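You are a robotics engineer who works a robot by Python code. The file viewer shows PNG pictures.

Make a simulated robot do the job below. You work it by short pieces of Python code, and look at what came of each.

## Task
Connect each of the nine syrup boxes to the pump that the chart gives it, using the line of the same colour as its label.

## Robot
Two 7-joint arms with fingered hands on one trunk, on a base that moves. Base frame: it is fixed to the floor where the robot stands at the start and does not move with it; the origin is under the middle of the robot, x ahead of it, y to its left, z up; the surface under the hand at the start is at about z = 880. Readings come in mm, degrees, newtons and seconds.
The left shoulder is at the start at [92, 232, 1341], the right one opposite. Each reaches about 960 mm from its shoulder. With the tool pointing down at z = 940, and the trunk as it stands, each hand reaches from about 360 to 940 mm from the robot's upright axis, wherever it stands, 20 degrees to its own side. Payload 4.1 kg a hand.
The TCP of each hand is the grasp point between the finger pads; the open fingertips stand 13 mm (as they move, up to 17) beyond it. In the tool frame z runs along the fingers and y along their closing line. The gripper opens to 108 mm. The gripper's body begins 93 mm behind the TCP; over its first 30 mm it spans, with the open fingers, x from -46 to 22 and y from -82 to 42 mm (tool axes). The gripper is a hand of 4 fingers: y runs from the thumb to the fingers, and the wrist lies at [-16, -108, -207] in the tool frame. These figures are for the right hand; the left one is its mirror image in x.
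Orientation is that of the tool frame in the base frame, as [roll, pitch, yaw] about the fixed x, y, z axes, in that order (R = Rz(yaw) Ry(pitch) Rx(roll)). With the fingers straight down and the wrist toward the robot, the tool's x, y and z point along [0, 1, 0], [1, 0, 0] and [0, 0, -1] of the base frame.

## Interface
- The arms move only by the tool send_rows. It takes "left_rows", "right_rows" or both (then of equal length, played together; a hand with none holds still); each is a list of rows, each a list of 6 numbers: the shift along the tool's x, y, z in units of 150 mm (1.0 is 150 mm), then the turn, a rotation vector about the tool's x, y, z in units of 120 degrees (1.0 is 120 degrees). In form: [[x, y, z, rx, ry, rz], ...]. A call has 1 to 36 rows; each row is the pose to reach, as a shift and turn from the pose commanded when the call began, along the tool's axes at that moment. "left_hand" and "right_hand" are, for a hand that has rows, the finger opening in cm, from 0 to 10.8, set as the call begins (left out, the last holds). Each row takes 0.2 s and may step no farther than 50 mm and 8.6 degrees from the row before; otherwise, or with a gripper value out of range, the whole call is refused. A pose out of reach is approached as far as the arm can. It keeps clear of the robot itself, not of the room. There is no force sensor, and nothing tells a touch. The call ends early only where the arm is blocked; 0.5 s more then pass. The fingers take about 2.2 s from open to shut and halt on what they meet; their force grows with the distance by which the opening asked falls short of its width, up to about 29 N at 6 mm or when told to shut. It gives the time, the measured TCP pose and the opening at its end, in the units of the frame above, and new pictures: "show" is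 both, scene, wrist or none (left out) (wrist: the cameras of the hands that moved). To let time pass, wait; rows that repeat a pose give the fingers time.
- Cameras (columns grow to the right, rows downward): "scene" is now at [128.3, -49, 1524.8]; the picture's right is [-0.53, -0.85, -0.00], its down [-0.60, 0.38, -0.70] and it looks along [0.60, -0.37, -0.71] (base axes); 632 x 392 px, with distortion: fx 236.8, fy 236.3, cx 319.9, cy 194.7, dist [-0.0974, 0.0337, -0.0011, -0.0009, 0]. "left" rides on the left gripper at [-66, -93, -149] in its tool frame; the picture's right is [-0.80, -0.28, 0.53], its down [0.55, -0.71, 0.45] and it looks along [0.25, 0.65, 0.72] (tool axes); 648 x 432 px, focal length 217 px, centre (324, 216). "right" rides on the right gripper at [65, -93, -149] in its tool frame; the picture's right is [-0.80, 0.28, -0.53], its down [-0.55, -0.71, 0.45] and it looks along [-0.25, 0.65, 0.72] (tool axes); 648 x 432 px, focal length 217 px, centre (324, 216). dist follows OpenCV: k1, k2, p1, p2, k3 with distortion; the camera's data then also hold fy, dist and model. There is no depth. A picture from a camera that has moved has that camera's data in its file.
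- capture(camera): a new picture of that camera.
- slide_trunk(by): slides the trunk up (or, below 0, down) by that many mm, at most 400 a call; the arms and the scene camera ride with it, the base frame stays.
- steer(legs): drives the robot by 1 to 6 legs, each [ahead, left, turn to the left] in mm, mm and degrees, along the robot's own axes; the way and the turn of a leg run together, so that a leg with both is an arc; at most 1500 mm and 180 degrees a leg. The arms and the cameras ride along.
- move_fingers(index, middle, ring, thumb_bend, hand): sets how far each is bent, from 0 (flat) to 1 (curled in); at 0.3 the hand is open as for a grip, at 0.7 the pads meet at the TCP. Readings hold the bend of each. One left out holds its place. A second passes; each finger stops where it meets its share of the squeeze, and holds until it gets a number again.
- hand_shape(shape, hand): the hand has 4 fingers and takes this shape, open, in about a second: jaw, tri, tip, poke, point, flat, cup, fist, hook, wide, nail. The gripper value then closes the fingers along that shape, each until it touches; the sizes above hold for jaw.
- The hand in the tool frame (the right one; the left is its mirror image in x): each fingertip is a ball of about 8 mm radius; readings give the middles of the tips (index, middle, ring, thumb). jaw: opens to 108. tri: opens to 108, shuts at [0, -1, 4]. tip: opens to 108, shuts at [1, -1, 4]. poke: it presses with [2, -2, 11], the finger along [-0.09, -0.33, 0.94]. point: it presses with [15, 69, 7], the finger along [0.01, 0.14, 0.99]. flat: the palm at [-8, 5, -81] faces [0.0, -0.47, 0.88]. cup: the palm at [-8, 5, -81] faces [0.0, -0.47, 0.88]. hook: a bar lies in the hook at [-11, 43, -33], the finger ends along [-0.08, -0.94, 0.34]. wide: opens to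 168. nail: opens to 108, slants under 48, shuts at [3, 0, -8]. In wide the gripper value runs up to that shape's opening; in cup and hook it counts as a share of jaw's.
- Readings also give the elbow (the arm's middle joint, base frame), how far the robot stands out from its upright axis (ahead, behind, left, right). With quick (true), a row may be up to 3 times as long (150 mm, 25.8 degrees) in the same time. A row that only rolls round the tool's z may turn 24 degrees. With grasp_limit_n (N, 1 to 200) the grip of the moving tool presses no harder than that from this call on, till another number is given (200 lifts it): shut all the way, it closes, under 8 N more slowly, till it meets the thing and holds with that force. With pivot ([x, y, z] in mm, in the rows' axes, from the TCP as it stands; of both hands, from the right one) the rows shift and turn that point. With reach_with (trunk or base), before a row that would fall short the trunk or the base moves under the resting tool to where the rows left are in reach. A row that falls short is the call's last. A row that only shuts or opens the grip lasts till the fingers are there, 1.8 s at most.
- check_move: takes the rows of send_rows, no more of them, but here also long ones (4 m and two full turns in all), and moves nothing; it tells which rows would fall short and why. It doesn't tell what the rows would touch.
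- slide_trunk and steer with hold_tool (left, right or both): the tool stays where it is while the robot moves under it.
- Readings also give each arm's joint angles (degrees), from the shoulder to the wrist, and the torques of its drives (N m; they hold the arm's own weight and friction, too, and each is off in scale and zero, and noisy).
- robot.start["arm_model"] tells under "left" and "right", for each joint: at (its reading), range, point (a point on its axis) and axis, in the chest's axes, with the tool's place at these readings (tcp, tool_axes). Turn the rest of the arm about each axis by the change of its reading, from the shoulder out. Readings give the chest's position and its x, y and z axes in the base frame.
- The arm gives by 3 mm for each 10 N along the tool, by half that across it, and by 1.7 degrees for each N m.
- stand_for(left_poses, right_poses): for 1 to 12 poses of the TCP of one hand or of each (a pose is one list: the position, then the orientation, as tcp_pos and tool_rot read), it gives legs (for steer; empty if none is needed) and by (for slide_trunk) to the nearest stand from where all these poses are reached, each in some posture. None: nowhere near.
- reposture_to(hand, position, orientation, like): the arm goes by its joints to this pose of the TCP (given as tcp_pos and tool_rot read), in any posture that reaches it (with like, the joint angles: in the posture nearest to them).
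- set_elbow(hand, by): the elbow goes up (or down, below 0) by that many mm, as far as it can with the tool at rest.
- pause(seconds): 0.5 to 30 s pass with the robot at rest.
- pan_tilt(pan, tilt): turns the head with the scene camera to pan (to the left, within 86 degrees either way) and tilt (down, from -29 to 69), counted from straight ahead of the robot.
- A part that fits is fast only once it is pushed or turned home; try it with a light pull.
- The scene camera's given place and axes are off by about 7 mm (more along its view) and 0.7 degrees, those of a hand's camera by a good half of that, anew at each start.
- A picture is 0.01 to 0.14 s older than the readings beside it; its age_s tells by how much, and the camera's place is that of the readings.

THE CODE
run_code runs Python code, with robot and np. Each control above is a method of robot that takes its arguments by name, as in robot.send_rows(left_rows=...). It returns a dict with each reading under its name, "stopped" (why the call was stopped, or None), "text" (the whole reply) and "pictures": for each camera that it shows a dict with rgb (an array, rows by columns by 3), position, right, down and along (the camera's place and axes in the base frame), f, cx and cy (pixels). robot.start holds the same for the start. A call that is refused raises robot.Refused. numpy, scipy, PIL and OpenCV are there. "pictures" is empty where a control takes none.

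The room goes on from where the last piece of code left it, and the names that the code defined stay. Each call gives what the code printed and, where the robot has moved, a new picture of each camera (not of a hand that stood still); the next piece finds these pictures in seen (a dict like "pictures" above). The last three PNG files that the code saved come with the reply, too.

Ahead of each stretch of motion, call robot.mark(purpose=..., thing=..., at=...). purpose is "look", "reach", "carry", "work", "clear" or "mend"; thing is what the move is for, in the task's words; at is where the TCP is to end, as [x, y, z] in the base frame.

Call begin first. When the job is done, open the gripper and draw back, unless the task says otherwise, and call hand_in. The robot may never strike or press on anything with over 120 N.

Request:
begin()

```text
The code runs in /workdir/runs/start0.
time_s: 0.0
left_tcp_pos: [651.1, 9.1, 1398.5]
left_tool_rot: [-179.9, 0.0, 90.0]
left_opening: 107.5
left_shape: jaw
left_bend: [0.3, 0.3, 0.3, 0.3]
left_fingertips: [[-8.8, 61.9, 3.7], [9.6, 61.0, 3.9], [28.0, 61.8, -0.6], [6.6, -61.4, 2.2]]
left_joint angles: [94.4, 34.0, -45.6, 99.9, 65.0, -111.2, 74.0]
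left_joint torques: [32.56, 6.39, 8.58, -0.33, -1.9, 0.27, -0.21]
left_elbow: [461.9, 305.2, 1417.2]
right_tcp_pos: [412.9, -533.8, 978.3]
right_tool_rot: [-179.8, 0.0, 90.1]
right_opening: 107.7
right_shape: jaw
right_bend: [0.3, 0.3, 0.3, 0.3]
right_fingertips: [[9.4, 61.1, 3.5], [-10.4, 62.6, 3.7], [-27.6, 61.3, 0.1], [-7.2, -61.0, 1.4]]
right_joint angles: [-33.6, 72.1, 10.8, 128.9, 47.1, -48.4, 32.6]
right_joint torques: [1.1, 11.29, 6.22, 3.54, -0.7, 0.71, 0.06]
right_elbow: [-36.9, -598.9, 1230.5]
trunk travel left (down, up): [-825.0, 115.0]
robot x, y, heading: [-1.8, 0.6, -0.2]
stands out: [732.0, 289.0, 371.0, 680.0]
chest position: [3.6, -2.7, 1317.7]
chest axes: [[1.0, 0.0, -0.003], [0.0, 1.0, 0.0019], [0.003, -0.0019, 1.0]]
head pan, tilt: [-32.0, 45.2]
at 0 s; pictures: scene, right, left
```

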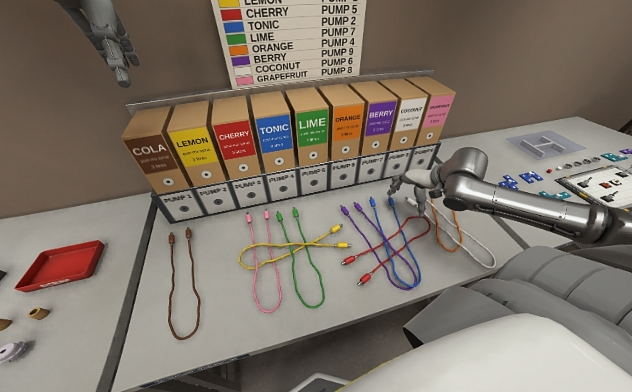

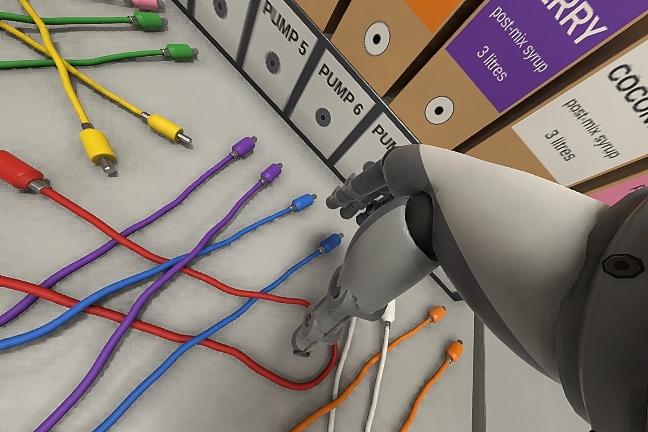

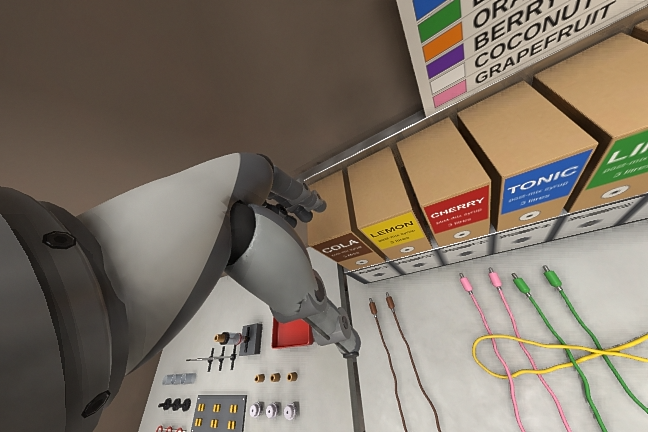

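```python
import numpy as np, cv2, json
from PIL import Image
s=robot.start
print(s.keys())
for k,v in s.items():
    if k not in('pictures','text'): print(k,v)
for k,p in s['pictures'].items():
    print(k,{a:b for a,b in p.items() if a!='rgb'})
def save(rgb,name,sc=3,box=None):
    if box: rgb=rgb[box[1]:box[3],box[0]:box[2]]
    Image.fromarray(cv2.resize(rgb,None,fx=sc,fy=sc,interpolation=cv2.INTER_CUBIC)).save(name)
save(s['pictures']['scene']['rgb'],'a.png',3)
save(s['pictures']['scene']['rgb'],'b.png',4,(120,0,520,350))
```

```text
dict_keys(['stopped', 'text', 'time_s', 'left_tcp_pos', 'left_tool_rot', 'left_opening', 'left_shape', 'left_bend', 'left_fingertips', 'left_joint angles', 'left_joint torques', 'left_elbow', 'right_tcp_pos', 'right_tool_rot', 'right_opening', 'right_shape', 'right_bend', 'right_fingertips', 'right_joint angles', 'right_joint torques', 'right_elbow', 'trunk travel left (down, up)', 'robot x, y, heading', 'stands out', 'chest position', 'chest axes', 'head pan, tilt', 'pictures', 'arm_model'])
stopped None
time_s 0.0
left_tcp_pos [651.1, 9.1, 1398.5]
left_tool_rot [-179.9, 0.0, 90.0]
left_opening 107.5
left_shape jaw
left_bend [0.3, 0.3, 0.3, 0.3]
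left_fingertips [[-8.8, 61.9, 3.7], [9.6, 61.0, 3.9], [28.0, 61.8, -0.6], [6.6, -61.4, 2.2]]
left_joint angles [94.4, 34.0, -45.6, 99.9, 65.0, -111.2, 74.0]
left_joint torques [32.56, 6.39, 8.58, -0.33, -1.9, 0.27, -0.21]
left_elbow [461.9, 305.2, 1417.2]
right_tcp_pos [412.9, -533.8, 978.3]
right_tool_rot [-179.8, 0.0, 90.1]
right_opening 107.7
right_shape jaw
right_bend [0.3, 0.3, 0.3, 0.3]
right_fingertips [[9.4, 61.1, 3.5], [-10.4, 62.6, 3.7], [-27.6, 61.3, 0.1], [-7.2, -61.0, 1.4]]
right_joint angles [-33.6, 72.1, 10.8, 128.9, 47.1, -48.4, 32.6]
right_joint torques [1.1, 11.29, 6.22, 3.54, -0.7, 0.71, 0.06]
right_elbow [-36.9, -598.9, 1230.5]
trunk travel left (down, up) [-825.0, 115.0]
robot x, y, heading [-1.8, 0.6, -0.2]
stands out [732.0, 289.0, 371.0, 680.0]
chest position [3.6, -2.7, 1317.7]
chest axes [[1.0, 0.0, -0.003], [0.0, 1.0, 0.0019], [0.003, -0.0019, 1.0]]
head pan, tilt [-32.0, 45.2]
arm_model {'left': {'at': [94.43, 34.03, -45.65, 99.9, 64.96, -111.23, 74.0], 'range': [[-66.0, 170.0], [-23.0, 147.0], [-147.0, 147.0], [2.0, 144.0], [-164.0, 164.0], [-115.0, 115.0], [-172.0, 172.0]], 'point': [[66.1, 168.2, 0.2], [87.7, 234.9, 22.5], [197.2, 264.3, 40.7], [457.6, 305.4, 98.4], [486.5, 214.2, 153.1], [532.9, 31.4, 291.3], [566.3, 31.3, 247.5]], 'axis': [[0.0009, -0.9559, -0.2937], [-0.0801, -0.2928, 0.9528], [-0.9538, -0.2553, -0.1587], [0.2598, -0.4348, -0.8622], [0.0151, 0.8946, -0.4466], [-0.7648, -0.2774, -0.5815], [-0.6058, 0.0025, 0.7956]], 'slides': [False, False, False, False, False, False, False], 'tcp': [642.2, 14.6, 84.9], 'tool_axes': [[0.0002, 1.0, -0.003], [1.0, -0.0001, 0.005], [0.005, -0.003, -1.0]]}, 'right': {'at': [-33.6, 72.14, 10.83, 128.87, 47.12, -48.44, 32.57], 'range': [[-66.0, 170.0], [-23.0, 147.0], [-147.0, 147.0], [2.0, 144.0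], [-164.0, 164.0], [-115.0, 115.0], [-172.0, 172.0]], 'point': [[66.1, -163.1, 0.8], [54.0, -235.6, 4.4], [17.6, -341.7, -20.2], [-38.9, -596.5, -89.0], [66.6, -581.0, -117.0], [297.3, -545.3, -128.6], [330.6, -545.4, -172.4]], 'axis': [[-0.0009, -0.9548, 0.2974], [-0.8345, 0.1646, 0.5259], [-0.3172, -0.9239, -0.2141], [0.2858, -0.3084, 0.9073], [0.9031, 0.4034, -0.1473], [0.4293, -0.8412, 0.3288], [0.6056, -0.002, -0.7958]], 'slides': [False, False, False, False, False, False, False], 'tcp': [406.5, -529.7, -335.1], 'tool_axes': [[-0.0011, 1.0, -0.0033], [1.0, 0.0011, 0.0047], [0.0047, -0.0033, -1.0]]}}
scene {'position': array([ 128.3,  -49. , 1524.8]), 'right': array([-5.292e-01, -8.485e-01, -1.000e-04]), 'down': array([-0.6046,  0.3772, -0.7015]), 'along': array([ 0.5953, -0.3712, -0.7126]), 'f': 236.8, 'cx': 319.9, 'cy': 194.7, 'fy': 236.3, 'dist': array([-0.0974,  0.0337, -0.0011, -0.0009,  0.    ]), 'model': 'radial', 'age_s': 0.069}
right {'position': array([ 321. , -467.4, 1127.6]), 'right': array([ 0.2822, -0.7976,  0.5332]), 'down': array([-0.7056, -0.549 , -0.448 ]), 'along': array([ 0.65  , -0.2498, -0.7177]), 'f': 217.2, 'cx': 324.0, 'cy': 216.0, 'age_s': 0.093}
left {'position': array([ 557. ,  -55.2, 1547.9]), 'right': array([-0.2839, -0.798 , -0.5317]), 'down': array([-0.7067,  0.5488, -0.4464]), 'along': array([ 0.648 ,  0.2491, -0.7197]), 'f': 217.2, 'cx': 324.0, 'cy': 216.0, 'age_s': 0.086}
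at 0 s; pictures: a.png, b.png
```

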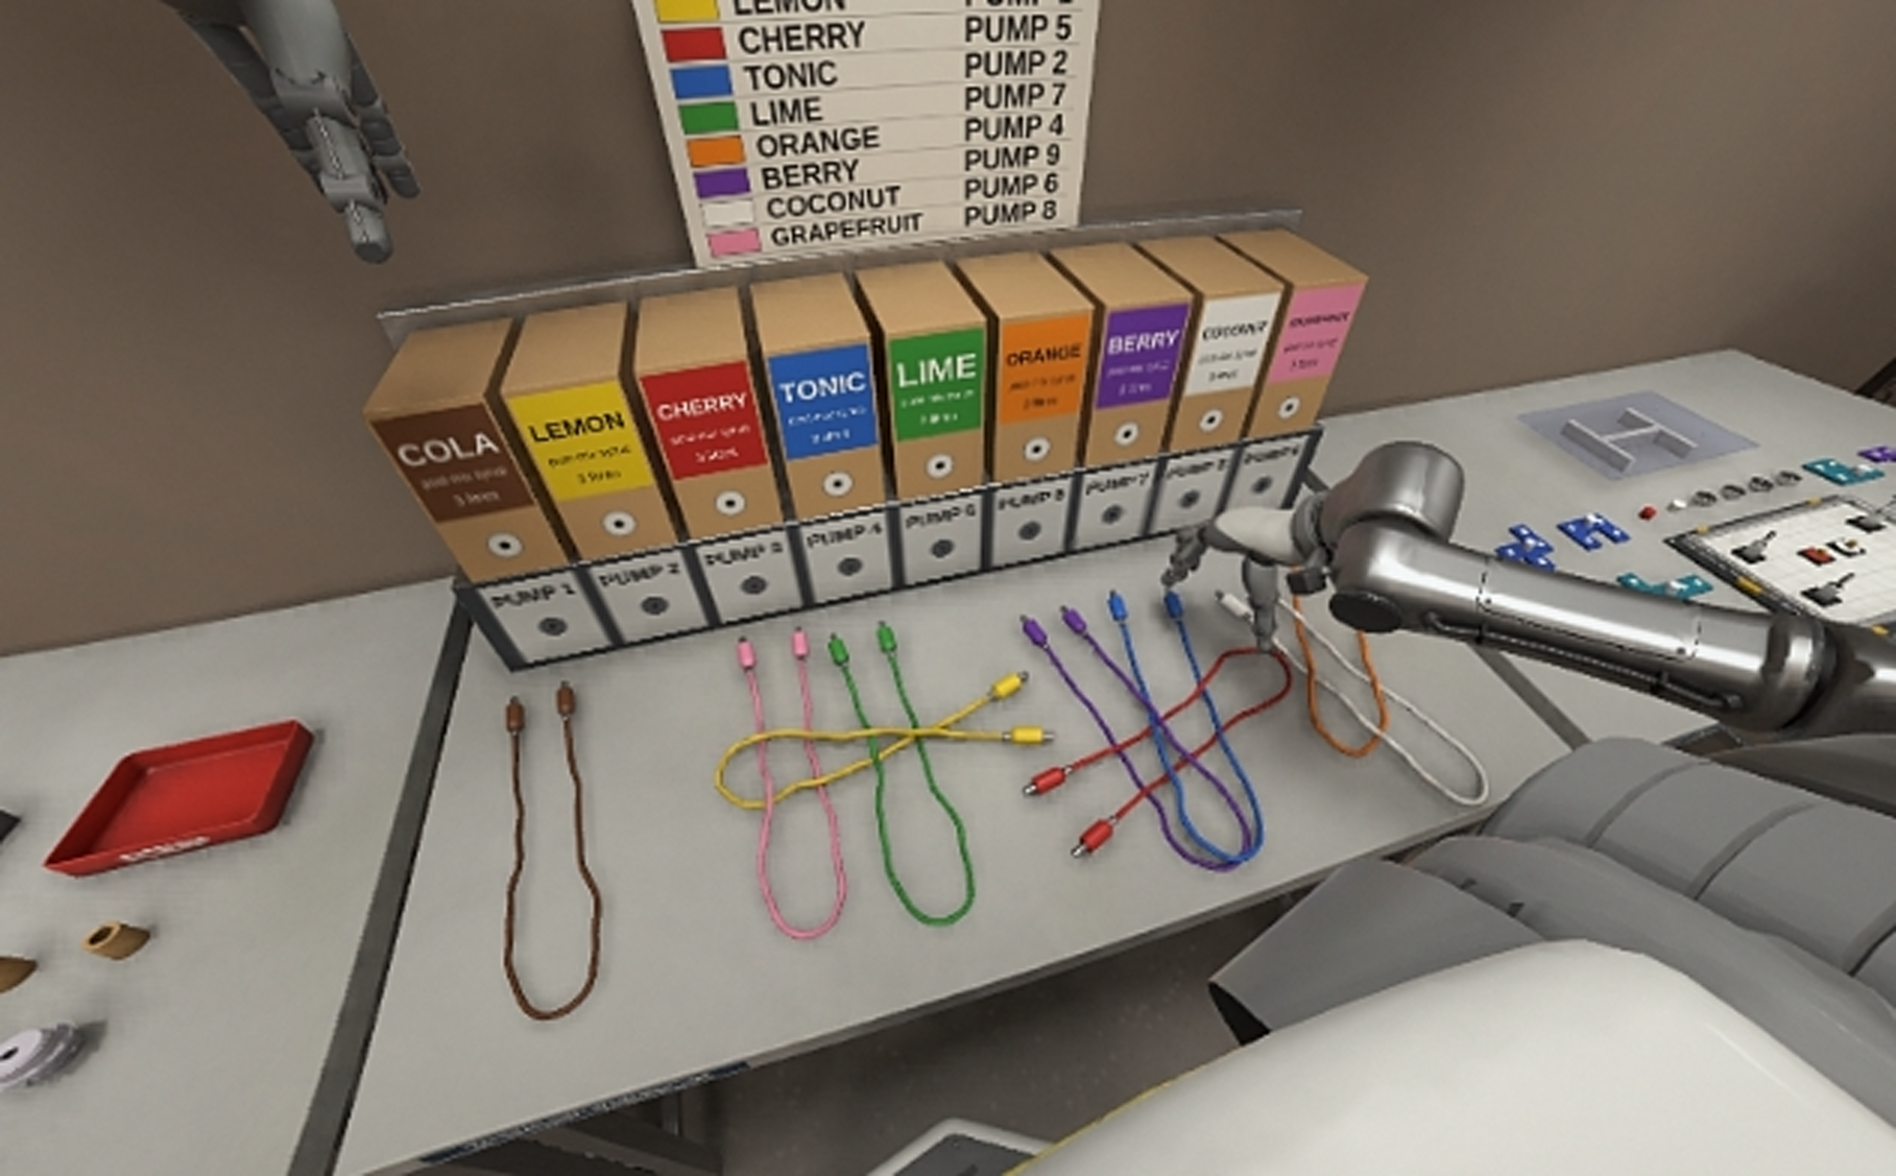

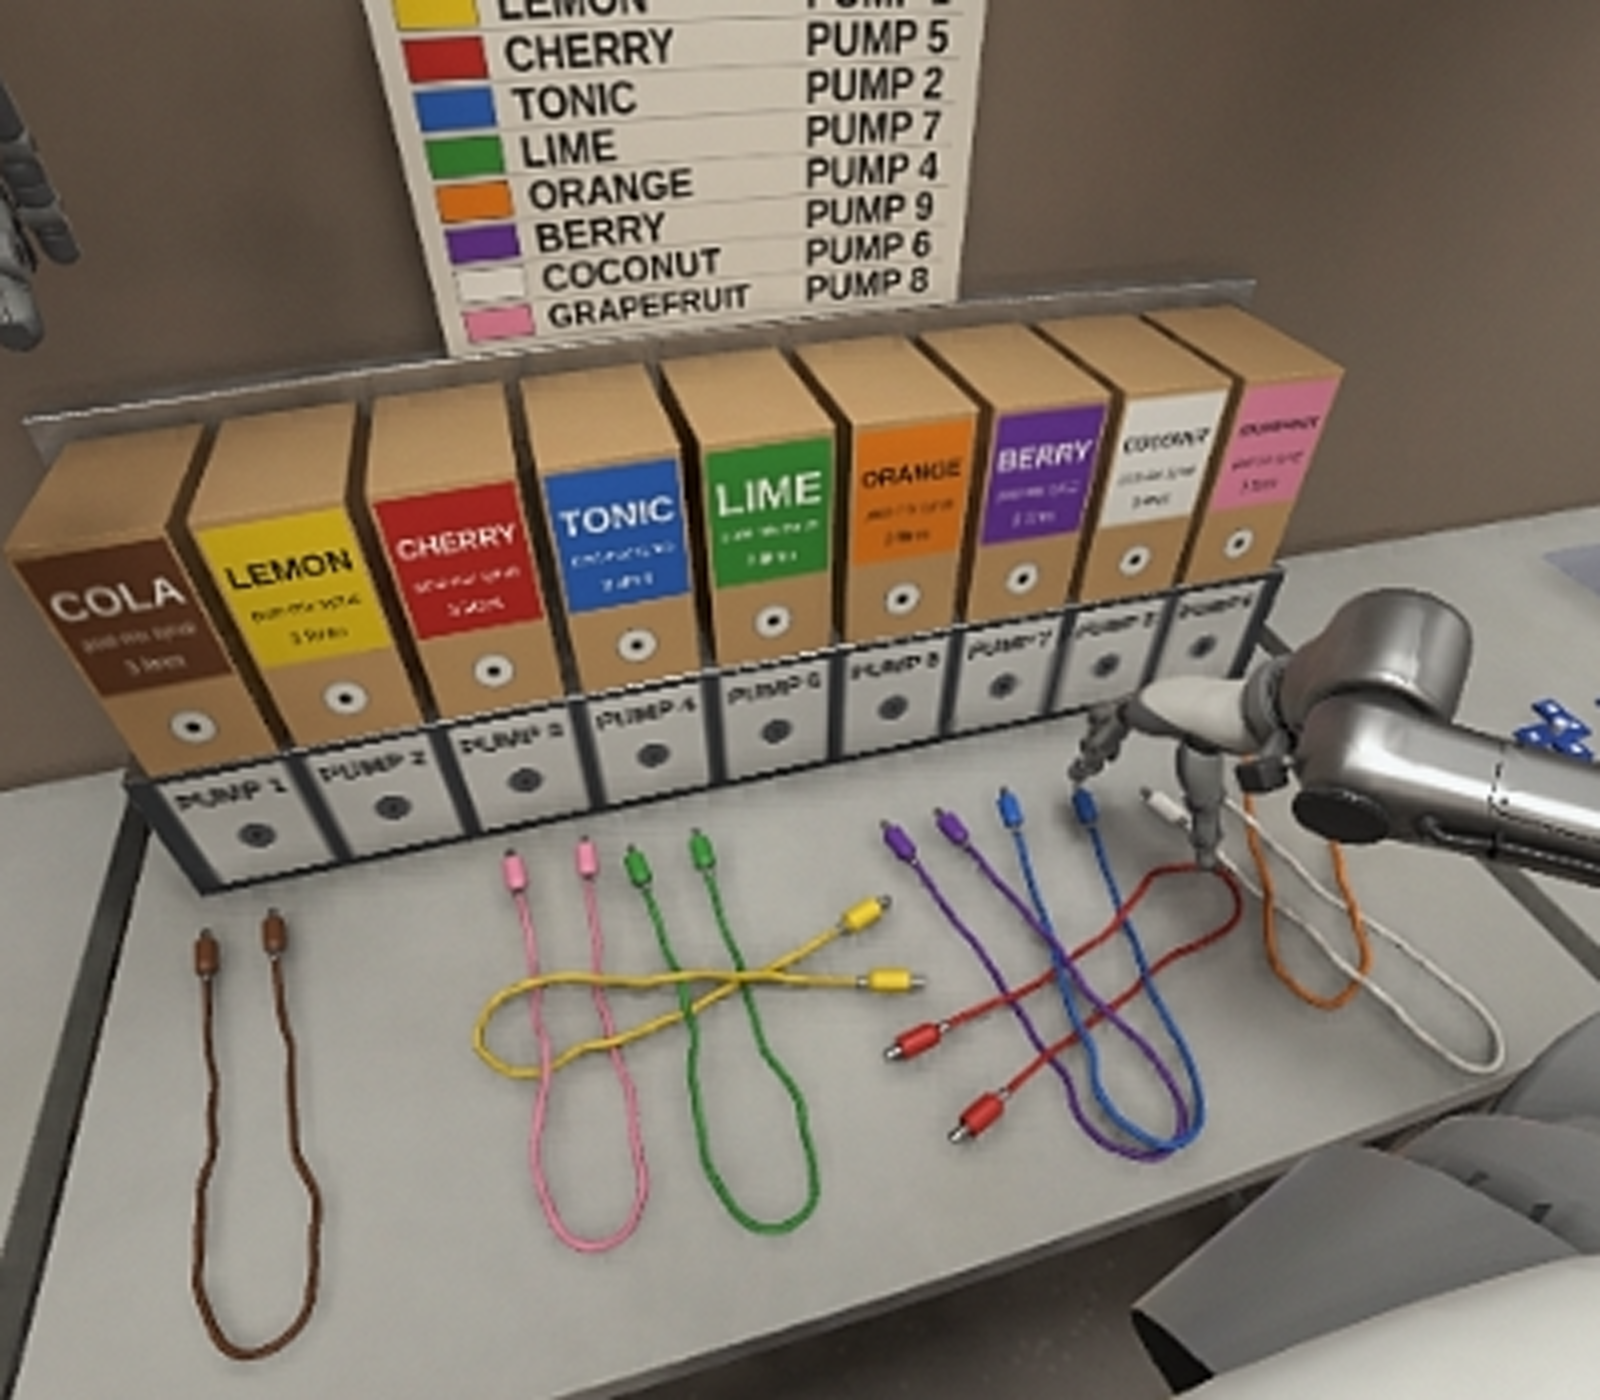

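```python
from scipy.spatial.transform import Rotation as Rot
def ray(p,u,v):
    fx=p['f']; fy=p.get('fy',fx)
    if 'dist' in p:
        K=np.array([[fx,0,p['cx']],[0,fy,p['cy']],[0,0,1]])
        x,y=cv2.undistortPointsIter(np.array([[[u,v]]],float),K,np.array(p['dist']),None,None,(3,50,1e-9))[0,0]
    else: x,y=(u-p['cx'])/fx,(v-p['cy'])/fy
    d=x*np.array(p['right'])+y*np.array(p['down'])+np.array(p['along'])
    return np.array(p['position'],float),d/np.linalg.norm(d)
def onz(p,u,v,z):
    o,d=ray(p,u,v); return o+d*(z-o[2])/d[2]
def proj(p,X):
    X=np.atleast_2d(np.array(X,float))-p['position']
    c=np.stack([X@p['right'],X@p['down'],X@p['along']],1)
    x=c[:,0]/c[:,2]; y=c[:,1]/c[:,2]
    if 'dist' in p:
        k1,k2,p1,p2,k3=p['dist']; r2=x*x+y*y; f=1+k1*r2+k2*r2**2+k3*r2**3
        x,y=x*f+2*p1*x*y+p2*(r2+2*x*x), y*f+p1*(r2+2*y*y)+2*p2*x*y
    return np.stack([p['f']*x+p['cx'],p.get('fy',p['f'])*y+p['cy']],1).squeeze()
def tri(obs):
    A=np.zeros((3,3));b=np.zeros(3)
    for p,u,v in obs:
        o,d=ray(p,u,v); M=np.eye(3)-np.outer(d,d); A+=M;b+=M@o
    X=np.linalg.solve(A,b)
    return X,[np.round(proj(p,X)-[u,v],1) for p,u,v in obs]
np.set_printoptions(precision=1,suppress=True,linewidth=150)
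S0=s['pictures']['scene'];R0=s['pictures']['right'];L0=s['pictures']['left']
for n,(u,v) in dict(bl=(517,670),br=(1290,510),tl=(350,1150),tr=(1570,760),brown=(514,717),pink=(745,655)).items():
    print(n,onz(S0,u/3,v/3,880))
robot.mark(purpose='look',thing='chart',at=[412.9,-533.8,978.3])
r=robot.pan_tilt(pan=-25,tilt=22)
S1=r['pictures']['scene']
save(S1['rgb'],'a.png',3)
save(R0['rgb'],'b.png',3)
save(L0['rgb'],'c.png',3)
```

```text
bl [821.1 131.2 880. ]
br [ 540.8 -872.8  880. ]
tl [404.1 311.1 880. ]
tr [  91.6 -801.7  880. ]
brown [752.1 144.5 880. ]
pink [ 700.8 -110.1  880. ]
at 1 s; pictures: scene, a.png, b.png, c.png
```

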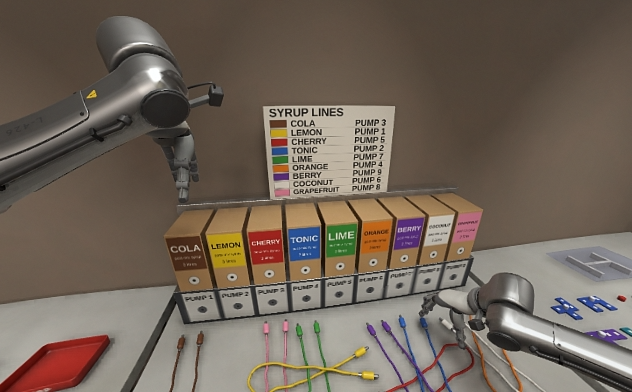

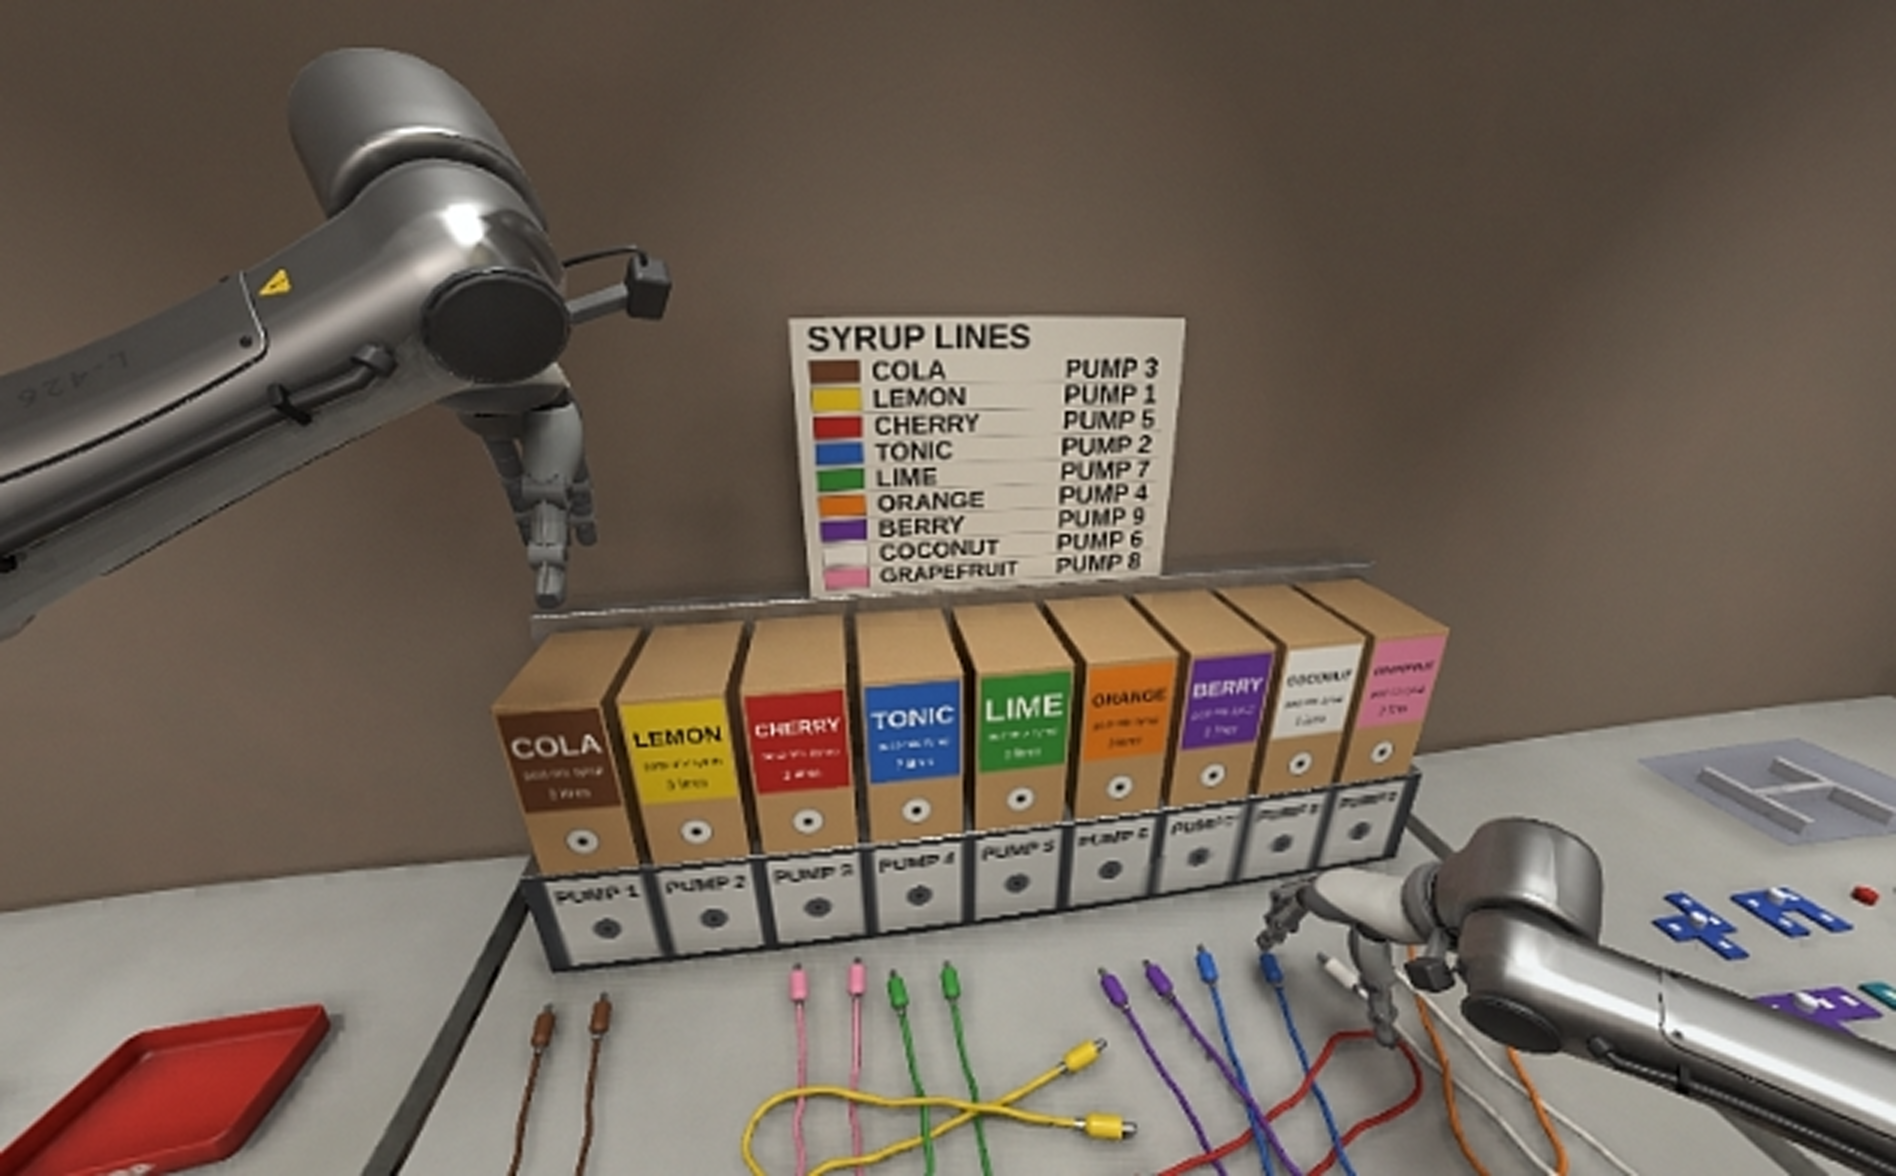

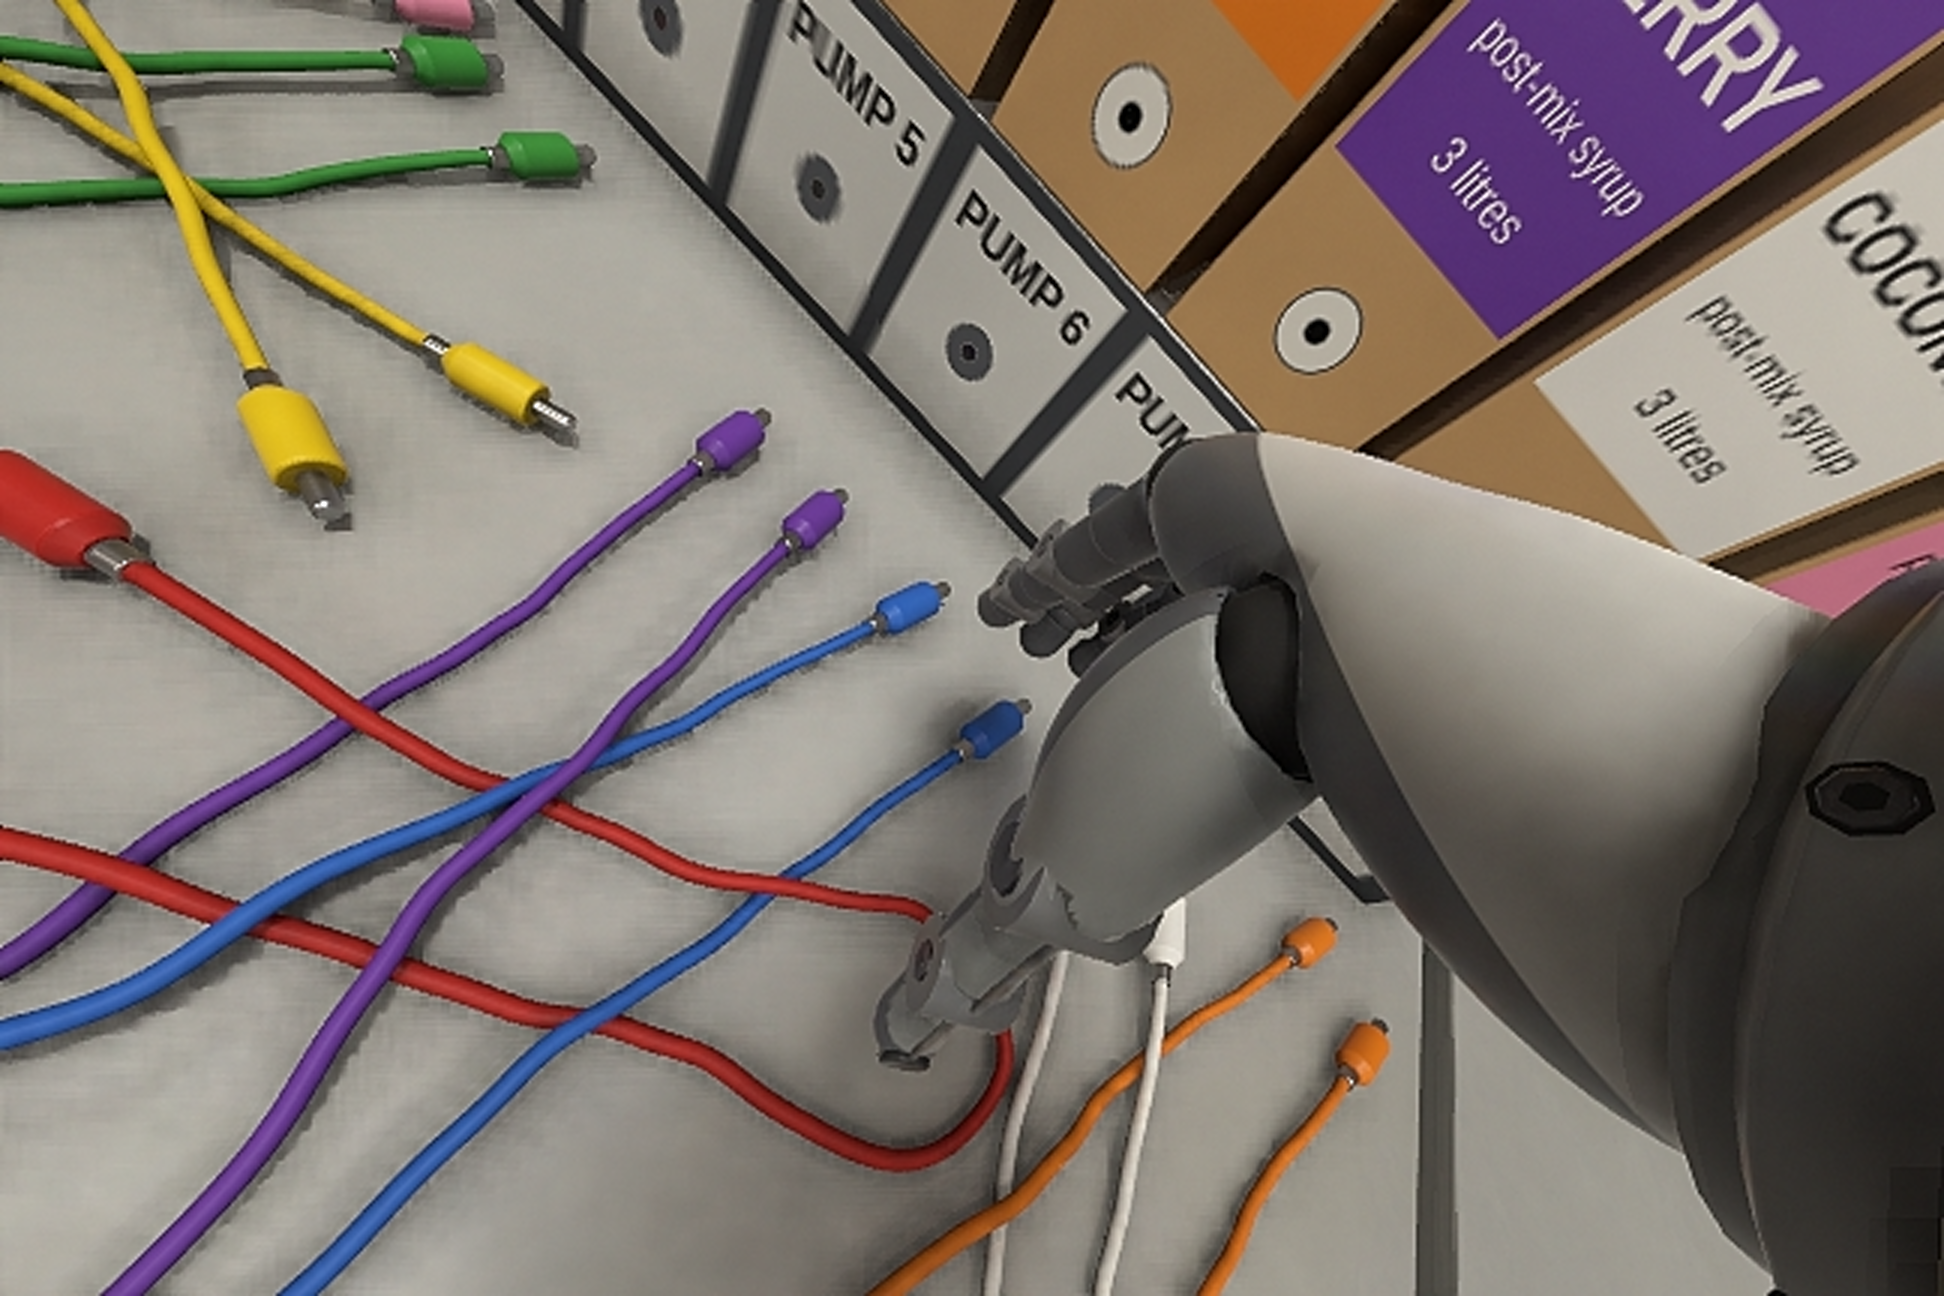

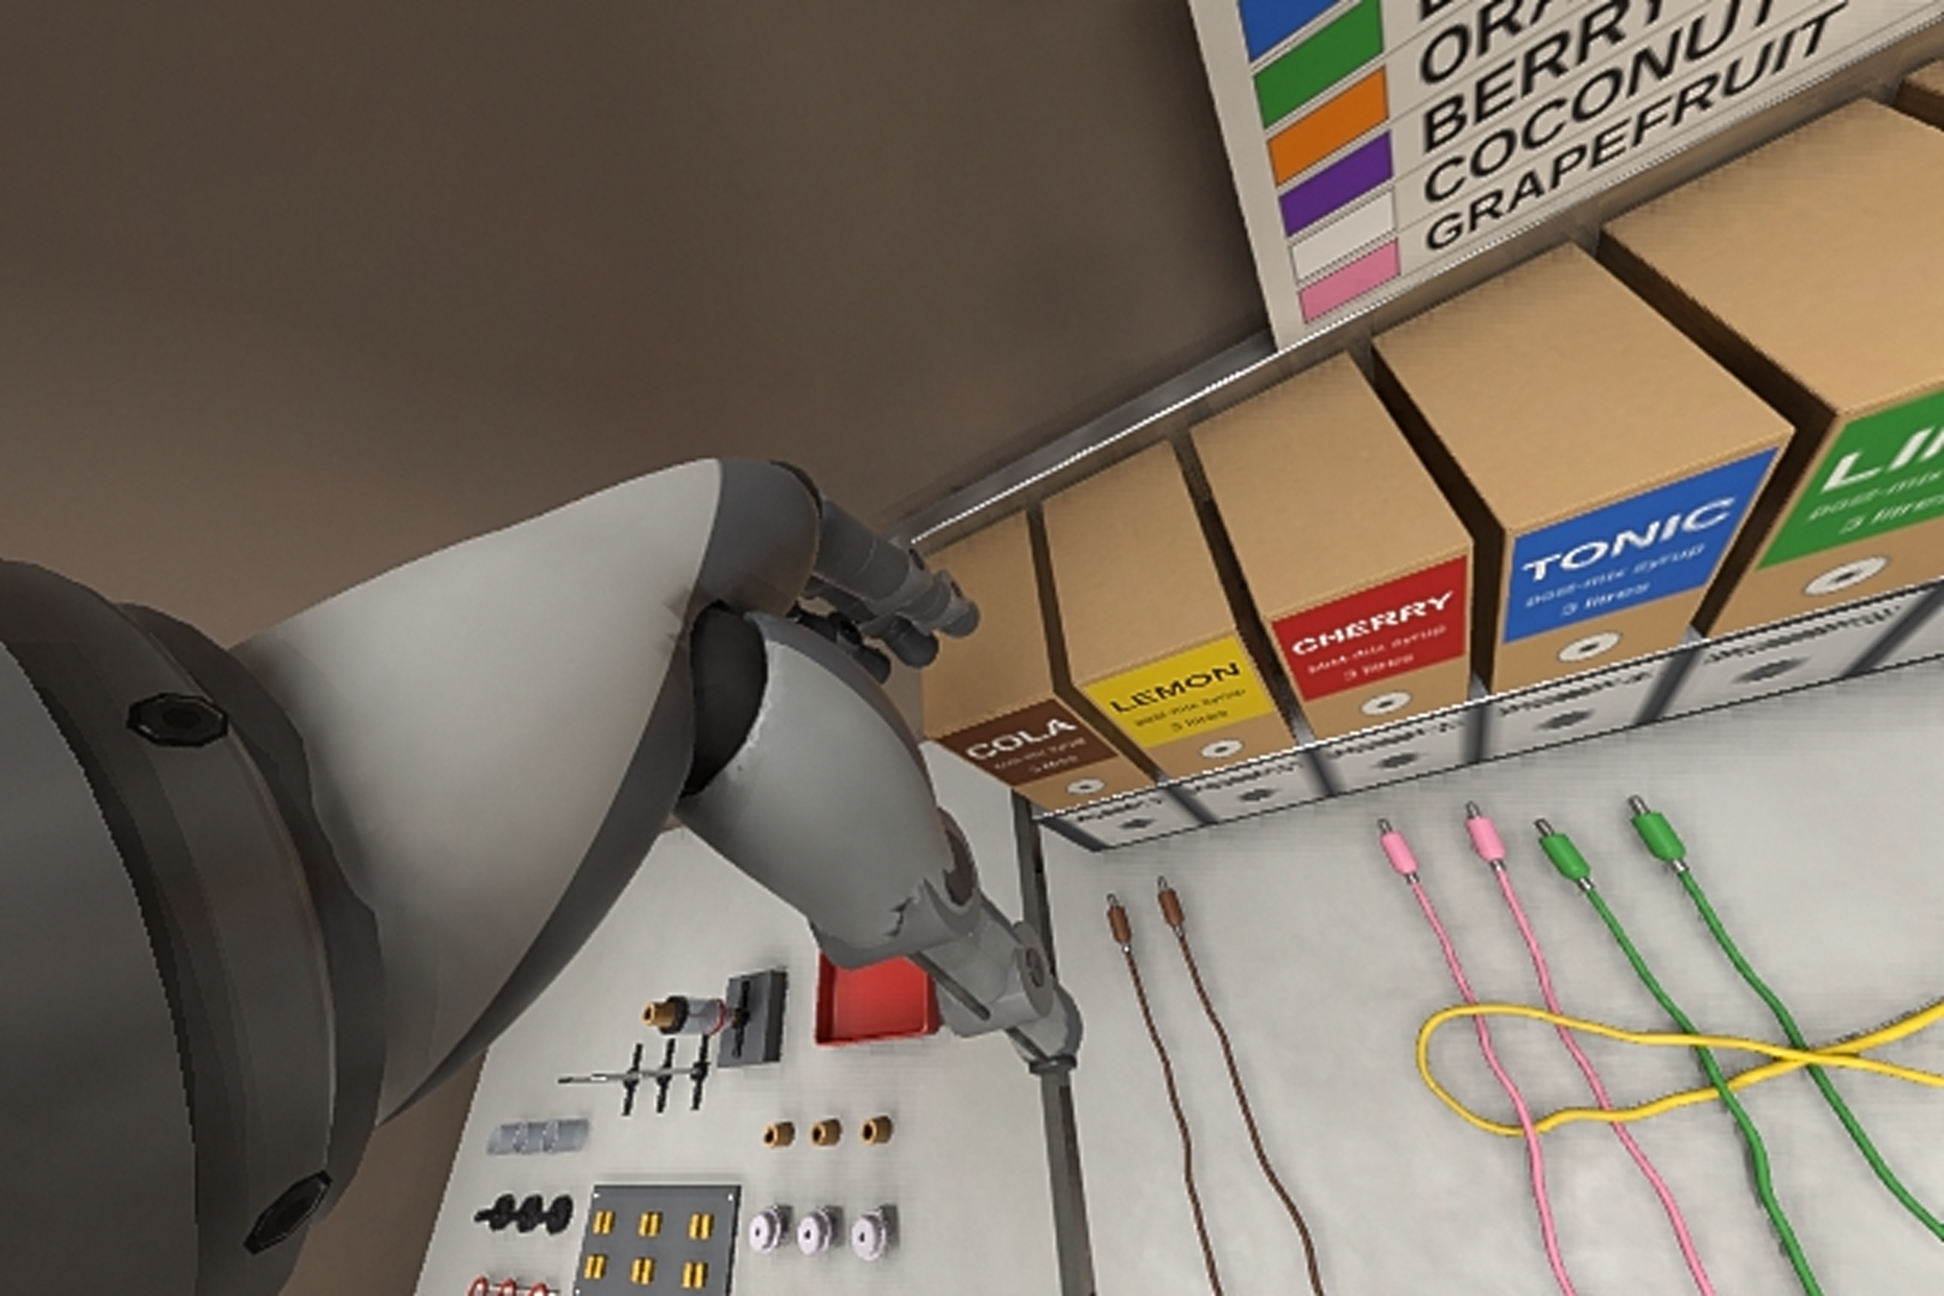

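```python
def c3(u,v): return ((u+.5)/3-.5,(v+.5)/3-.5)
obs={}
obs['S0']=dict(B=[(505,545),(619,523),(730,503),(837,483),(939,465),(1036,449),(1127,434),(1211,420),(1289,407)],
 P=[(552,625),(654,605),(754,585),(850,566),(942,548),(1030,530),(1112,514),(1189,499),(1262,485)])
obs['S1']=dict(B=[(582,841),(695,831),(807,821),(916,810),(1020,798),(1119,787),(1212,775),(1300,763),(1381,752)],
 P=[(607,928),(713,918),(818,907),(919,895),(1016,883),(1109,870),(1198,857),(1281,844),(1358,831)])
obs['R0']=dict(B=[None]*5+[(1130,116),(1318,331)],P=[None]*3+[(660,16),(818,188),(969,352)])
obs['L0']=dict(B=[(1085,787),(1221,749),(1386,703),(1588,646),(1845,575)],P=[(1136,823),(1257,794),(1398,760),(1567,720),(1779,668)])
cams=dict(S0=S0,S1=S1,R0=R0,L0=L0)
for k in 'BP':
    for i in range(9):
        o=[(cams[c],*c3(*obs[c][k][i])) for c in cams if i<len(obs[c][k]) and obs[c][k][i]]
        if len(o)>2: print(k,i+1,*tri(o))
print(S1['position'])
# plug tips
for n,a,b in [('yel1',(1024,676),(572,424)),('yel2',(1052,737),(328,512)),('pur1',(1024,617),(766,413)),('blu1',(1115,592),(946,587))]:
    print(n,*tri([(S0,*c3(*a)),(R0,*c3(*b))]))
for n,a,b in [('grn1',(835,635),(1541,820)),('grn2',(882,622),(1635,797)),('pink',(743,638),(1384,820))]:
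    print(n,*tri([(S0,*c3(*a)),(L0,*c3(*b))]))
save(R0['rgb'],'a.png',10,(60,100,210,190))
save(R0['rgb'],'b.png',10,(290,70,470,140))
```

```text
B 1 [ 796.    68.1 1066.7] [array([-0.1,  0.5]), array([ 0.9, -0.5]), array([-0.7,  0.4])]
B 2 [ 766.2  -39.4 1067.3] [array([-0.2,  0.5]), array([ 0.8, -0.6]), array([-0.5,  0.4])]
B 3 [ 737.2 -147.5 1066. ] [array([-0.2,  0.5]), array([ 0.4, -0.6]), array([-0.3,  0.3])]
B 4 [ 708.6 -256.1 1065.1] [array([-0.1,  0.6]), array([ 0. , -0.6]), array([0.3, 0. ])]
B 5 [ 678.7 -364.3 1065.1] [array([-0. ,  0.6]), array([-0.1, -0.5]), array([ 0.8, -0.3])]
B 6 [ 638.9 -465.6 1073.1] [array([0.1, 0.4]), array([-0. , -0.4]), array([ 0.1, -0.1])]
B 7 [ 607.3 -569.7 1074.5] [array([-0.2,  0.5]), array([-0.2, -0.2]), array([ 1.6, -0.1])]
P 1 [798.1  69.1 944.5] [array([0.2, 0.5]), array([ 0.8, -0.8]), array([-0.8,  0.4])]
P 2 [767.7 -39.3 944.2] [array([0.2, 0.5]), array([ 0.7, -0.8]), array([-0.8,  0.5])]
P 3 [ 737.9 -148.1  943.6] [array([0. , 0.5]), array([ 0.4, -0.8]), array([-0.4,  0.3])]
P 4 [ 703.  -253.9  952.3] [array([-0.3, -0.2]), array([-0. , -1.4]), array([-1.3,  2.3]), array([0.9, 0.9])]
P 5 [ 672.1 -361.   953.3] [array([-0.2, -0.3]), array([ 0.1, -1.4]), array([-0.7,  2.1]), array([0.1, 2. ])]
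P 6 [ 636.1 -464.4  957.9] [array([-0.1,  0.3]), array([ 0.3, -0.9]), array([-1.3,  0.4])]
[ 145.6  -45.5 1563.4]
yel1 [ 497.  -359.4  903.3] [array([-0.4, -1.2]), array([-2.8,  2.4])]
yel2 [ 419.3 -338.8  899.9] [array([-0.7, -1.1]), array([-3.4,  3.4])]
pur1 [ 561.8 -406.2  910. ] [array([-0.1, -0.8]), array([-1.7,  1.2])]
blu1 [ 528.5 -515.3  920.1] [array([ 0. , -0.5]), array([-1.2,  0.7])]
grn1 [ 665.6 -209.1  891.2] [array([-0.3,  0.1]), array([ 0.5, -0.2])]
grn2 [ 652.7 -265.6  893.6] [array([-0.1,  0. ]), array([ 0.2, -0.1])]
pink [ 714.8 -115.8  895.5] [array([ 0.2, -0.1]), array([-0.3,  0.2])]
at 1 s; pictures: a.png, b.png
```

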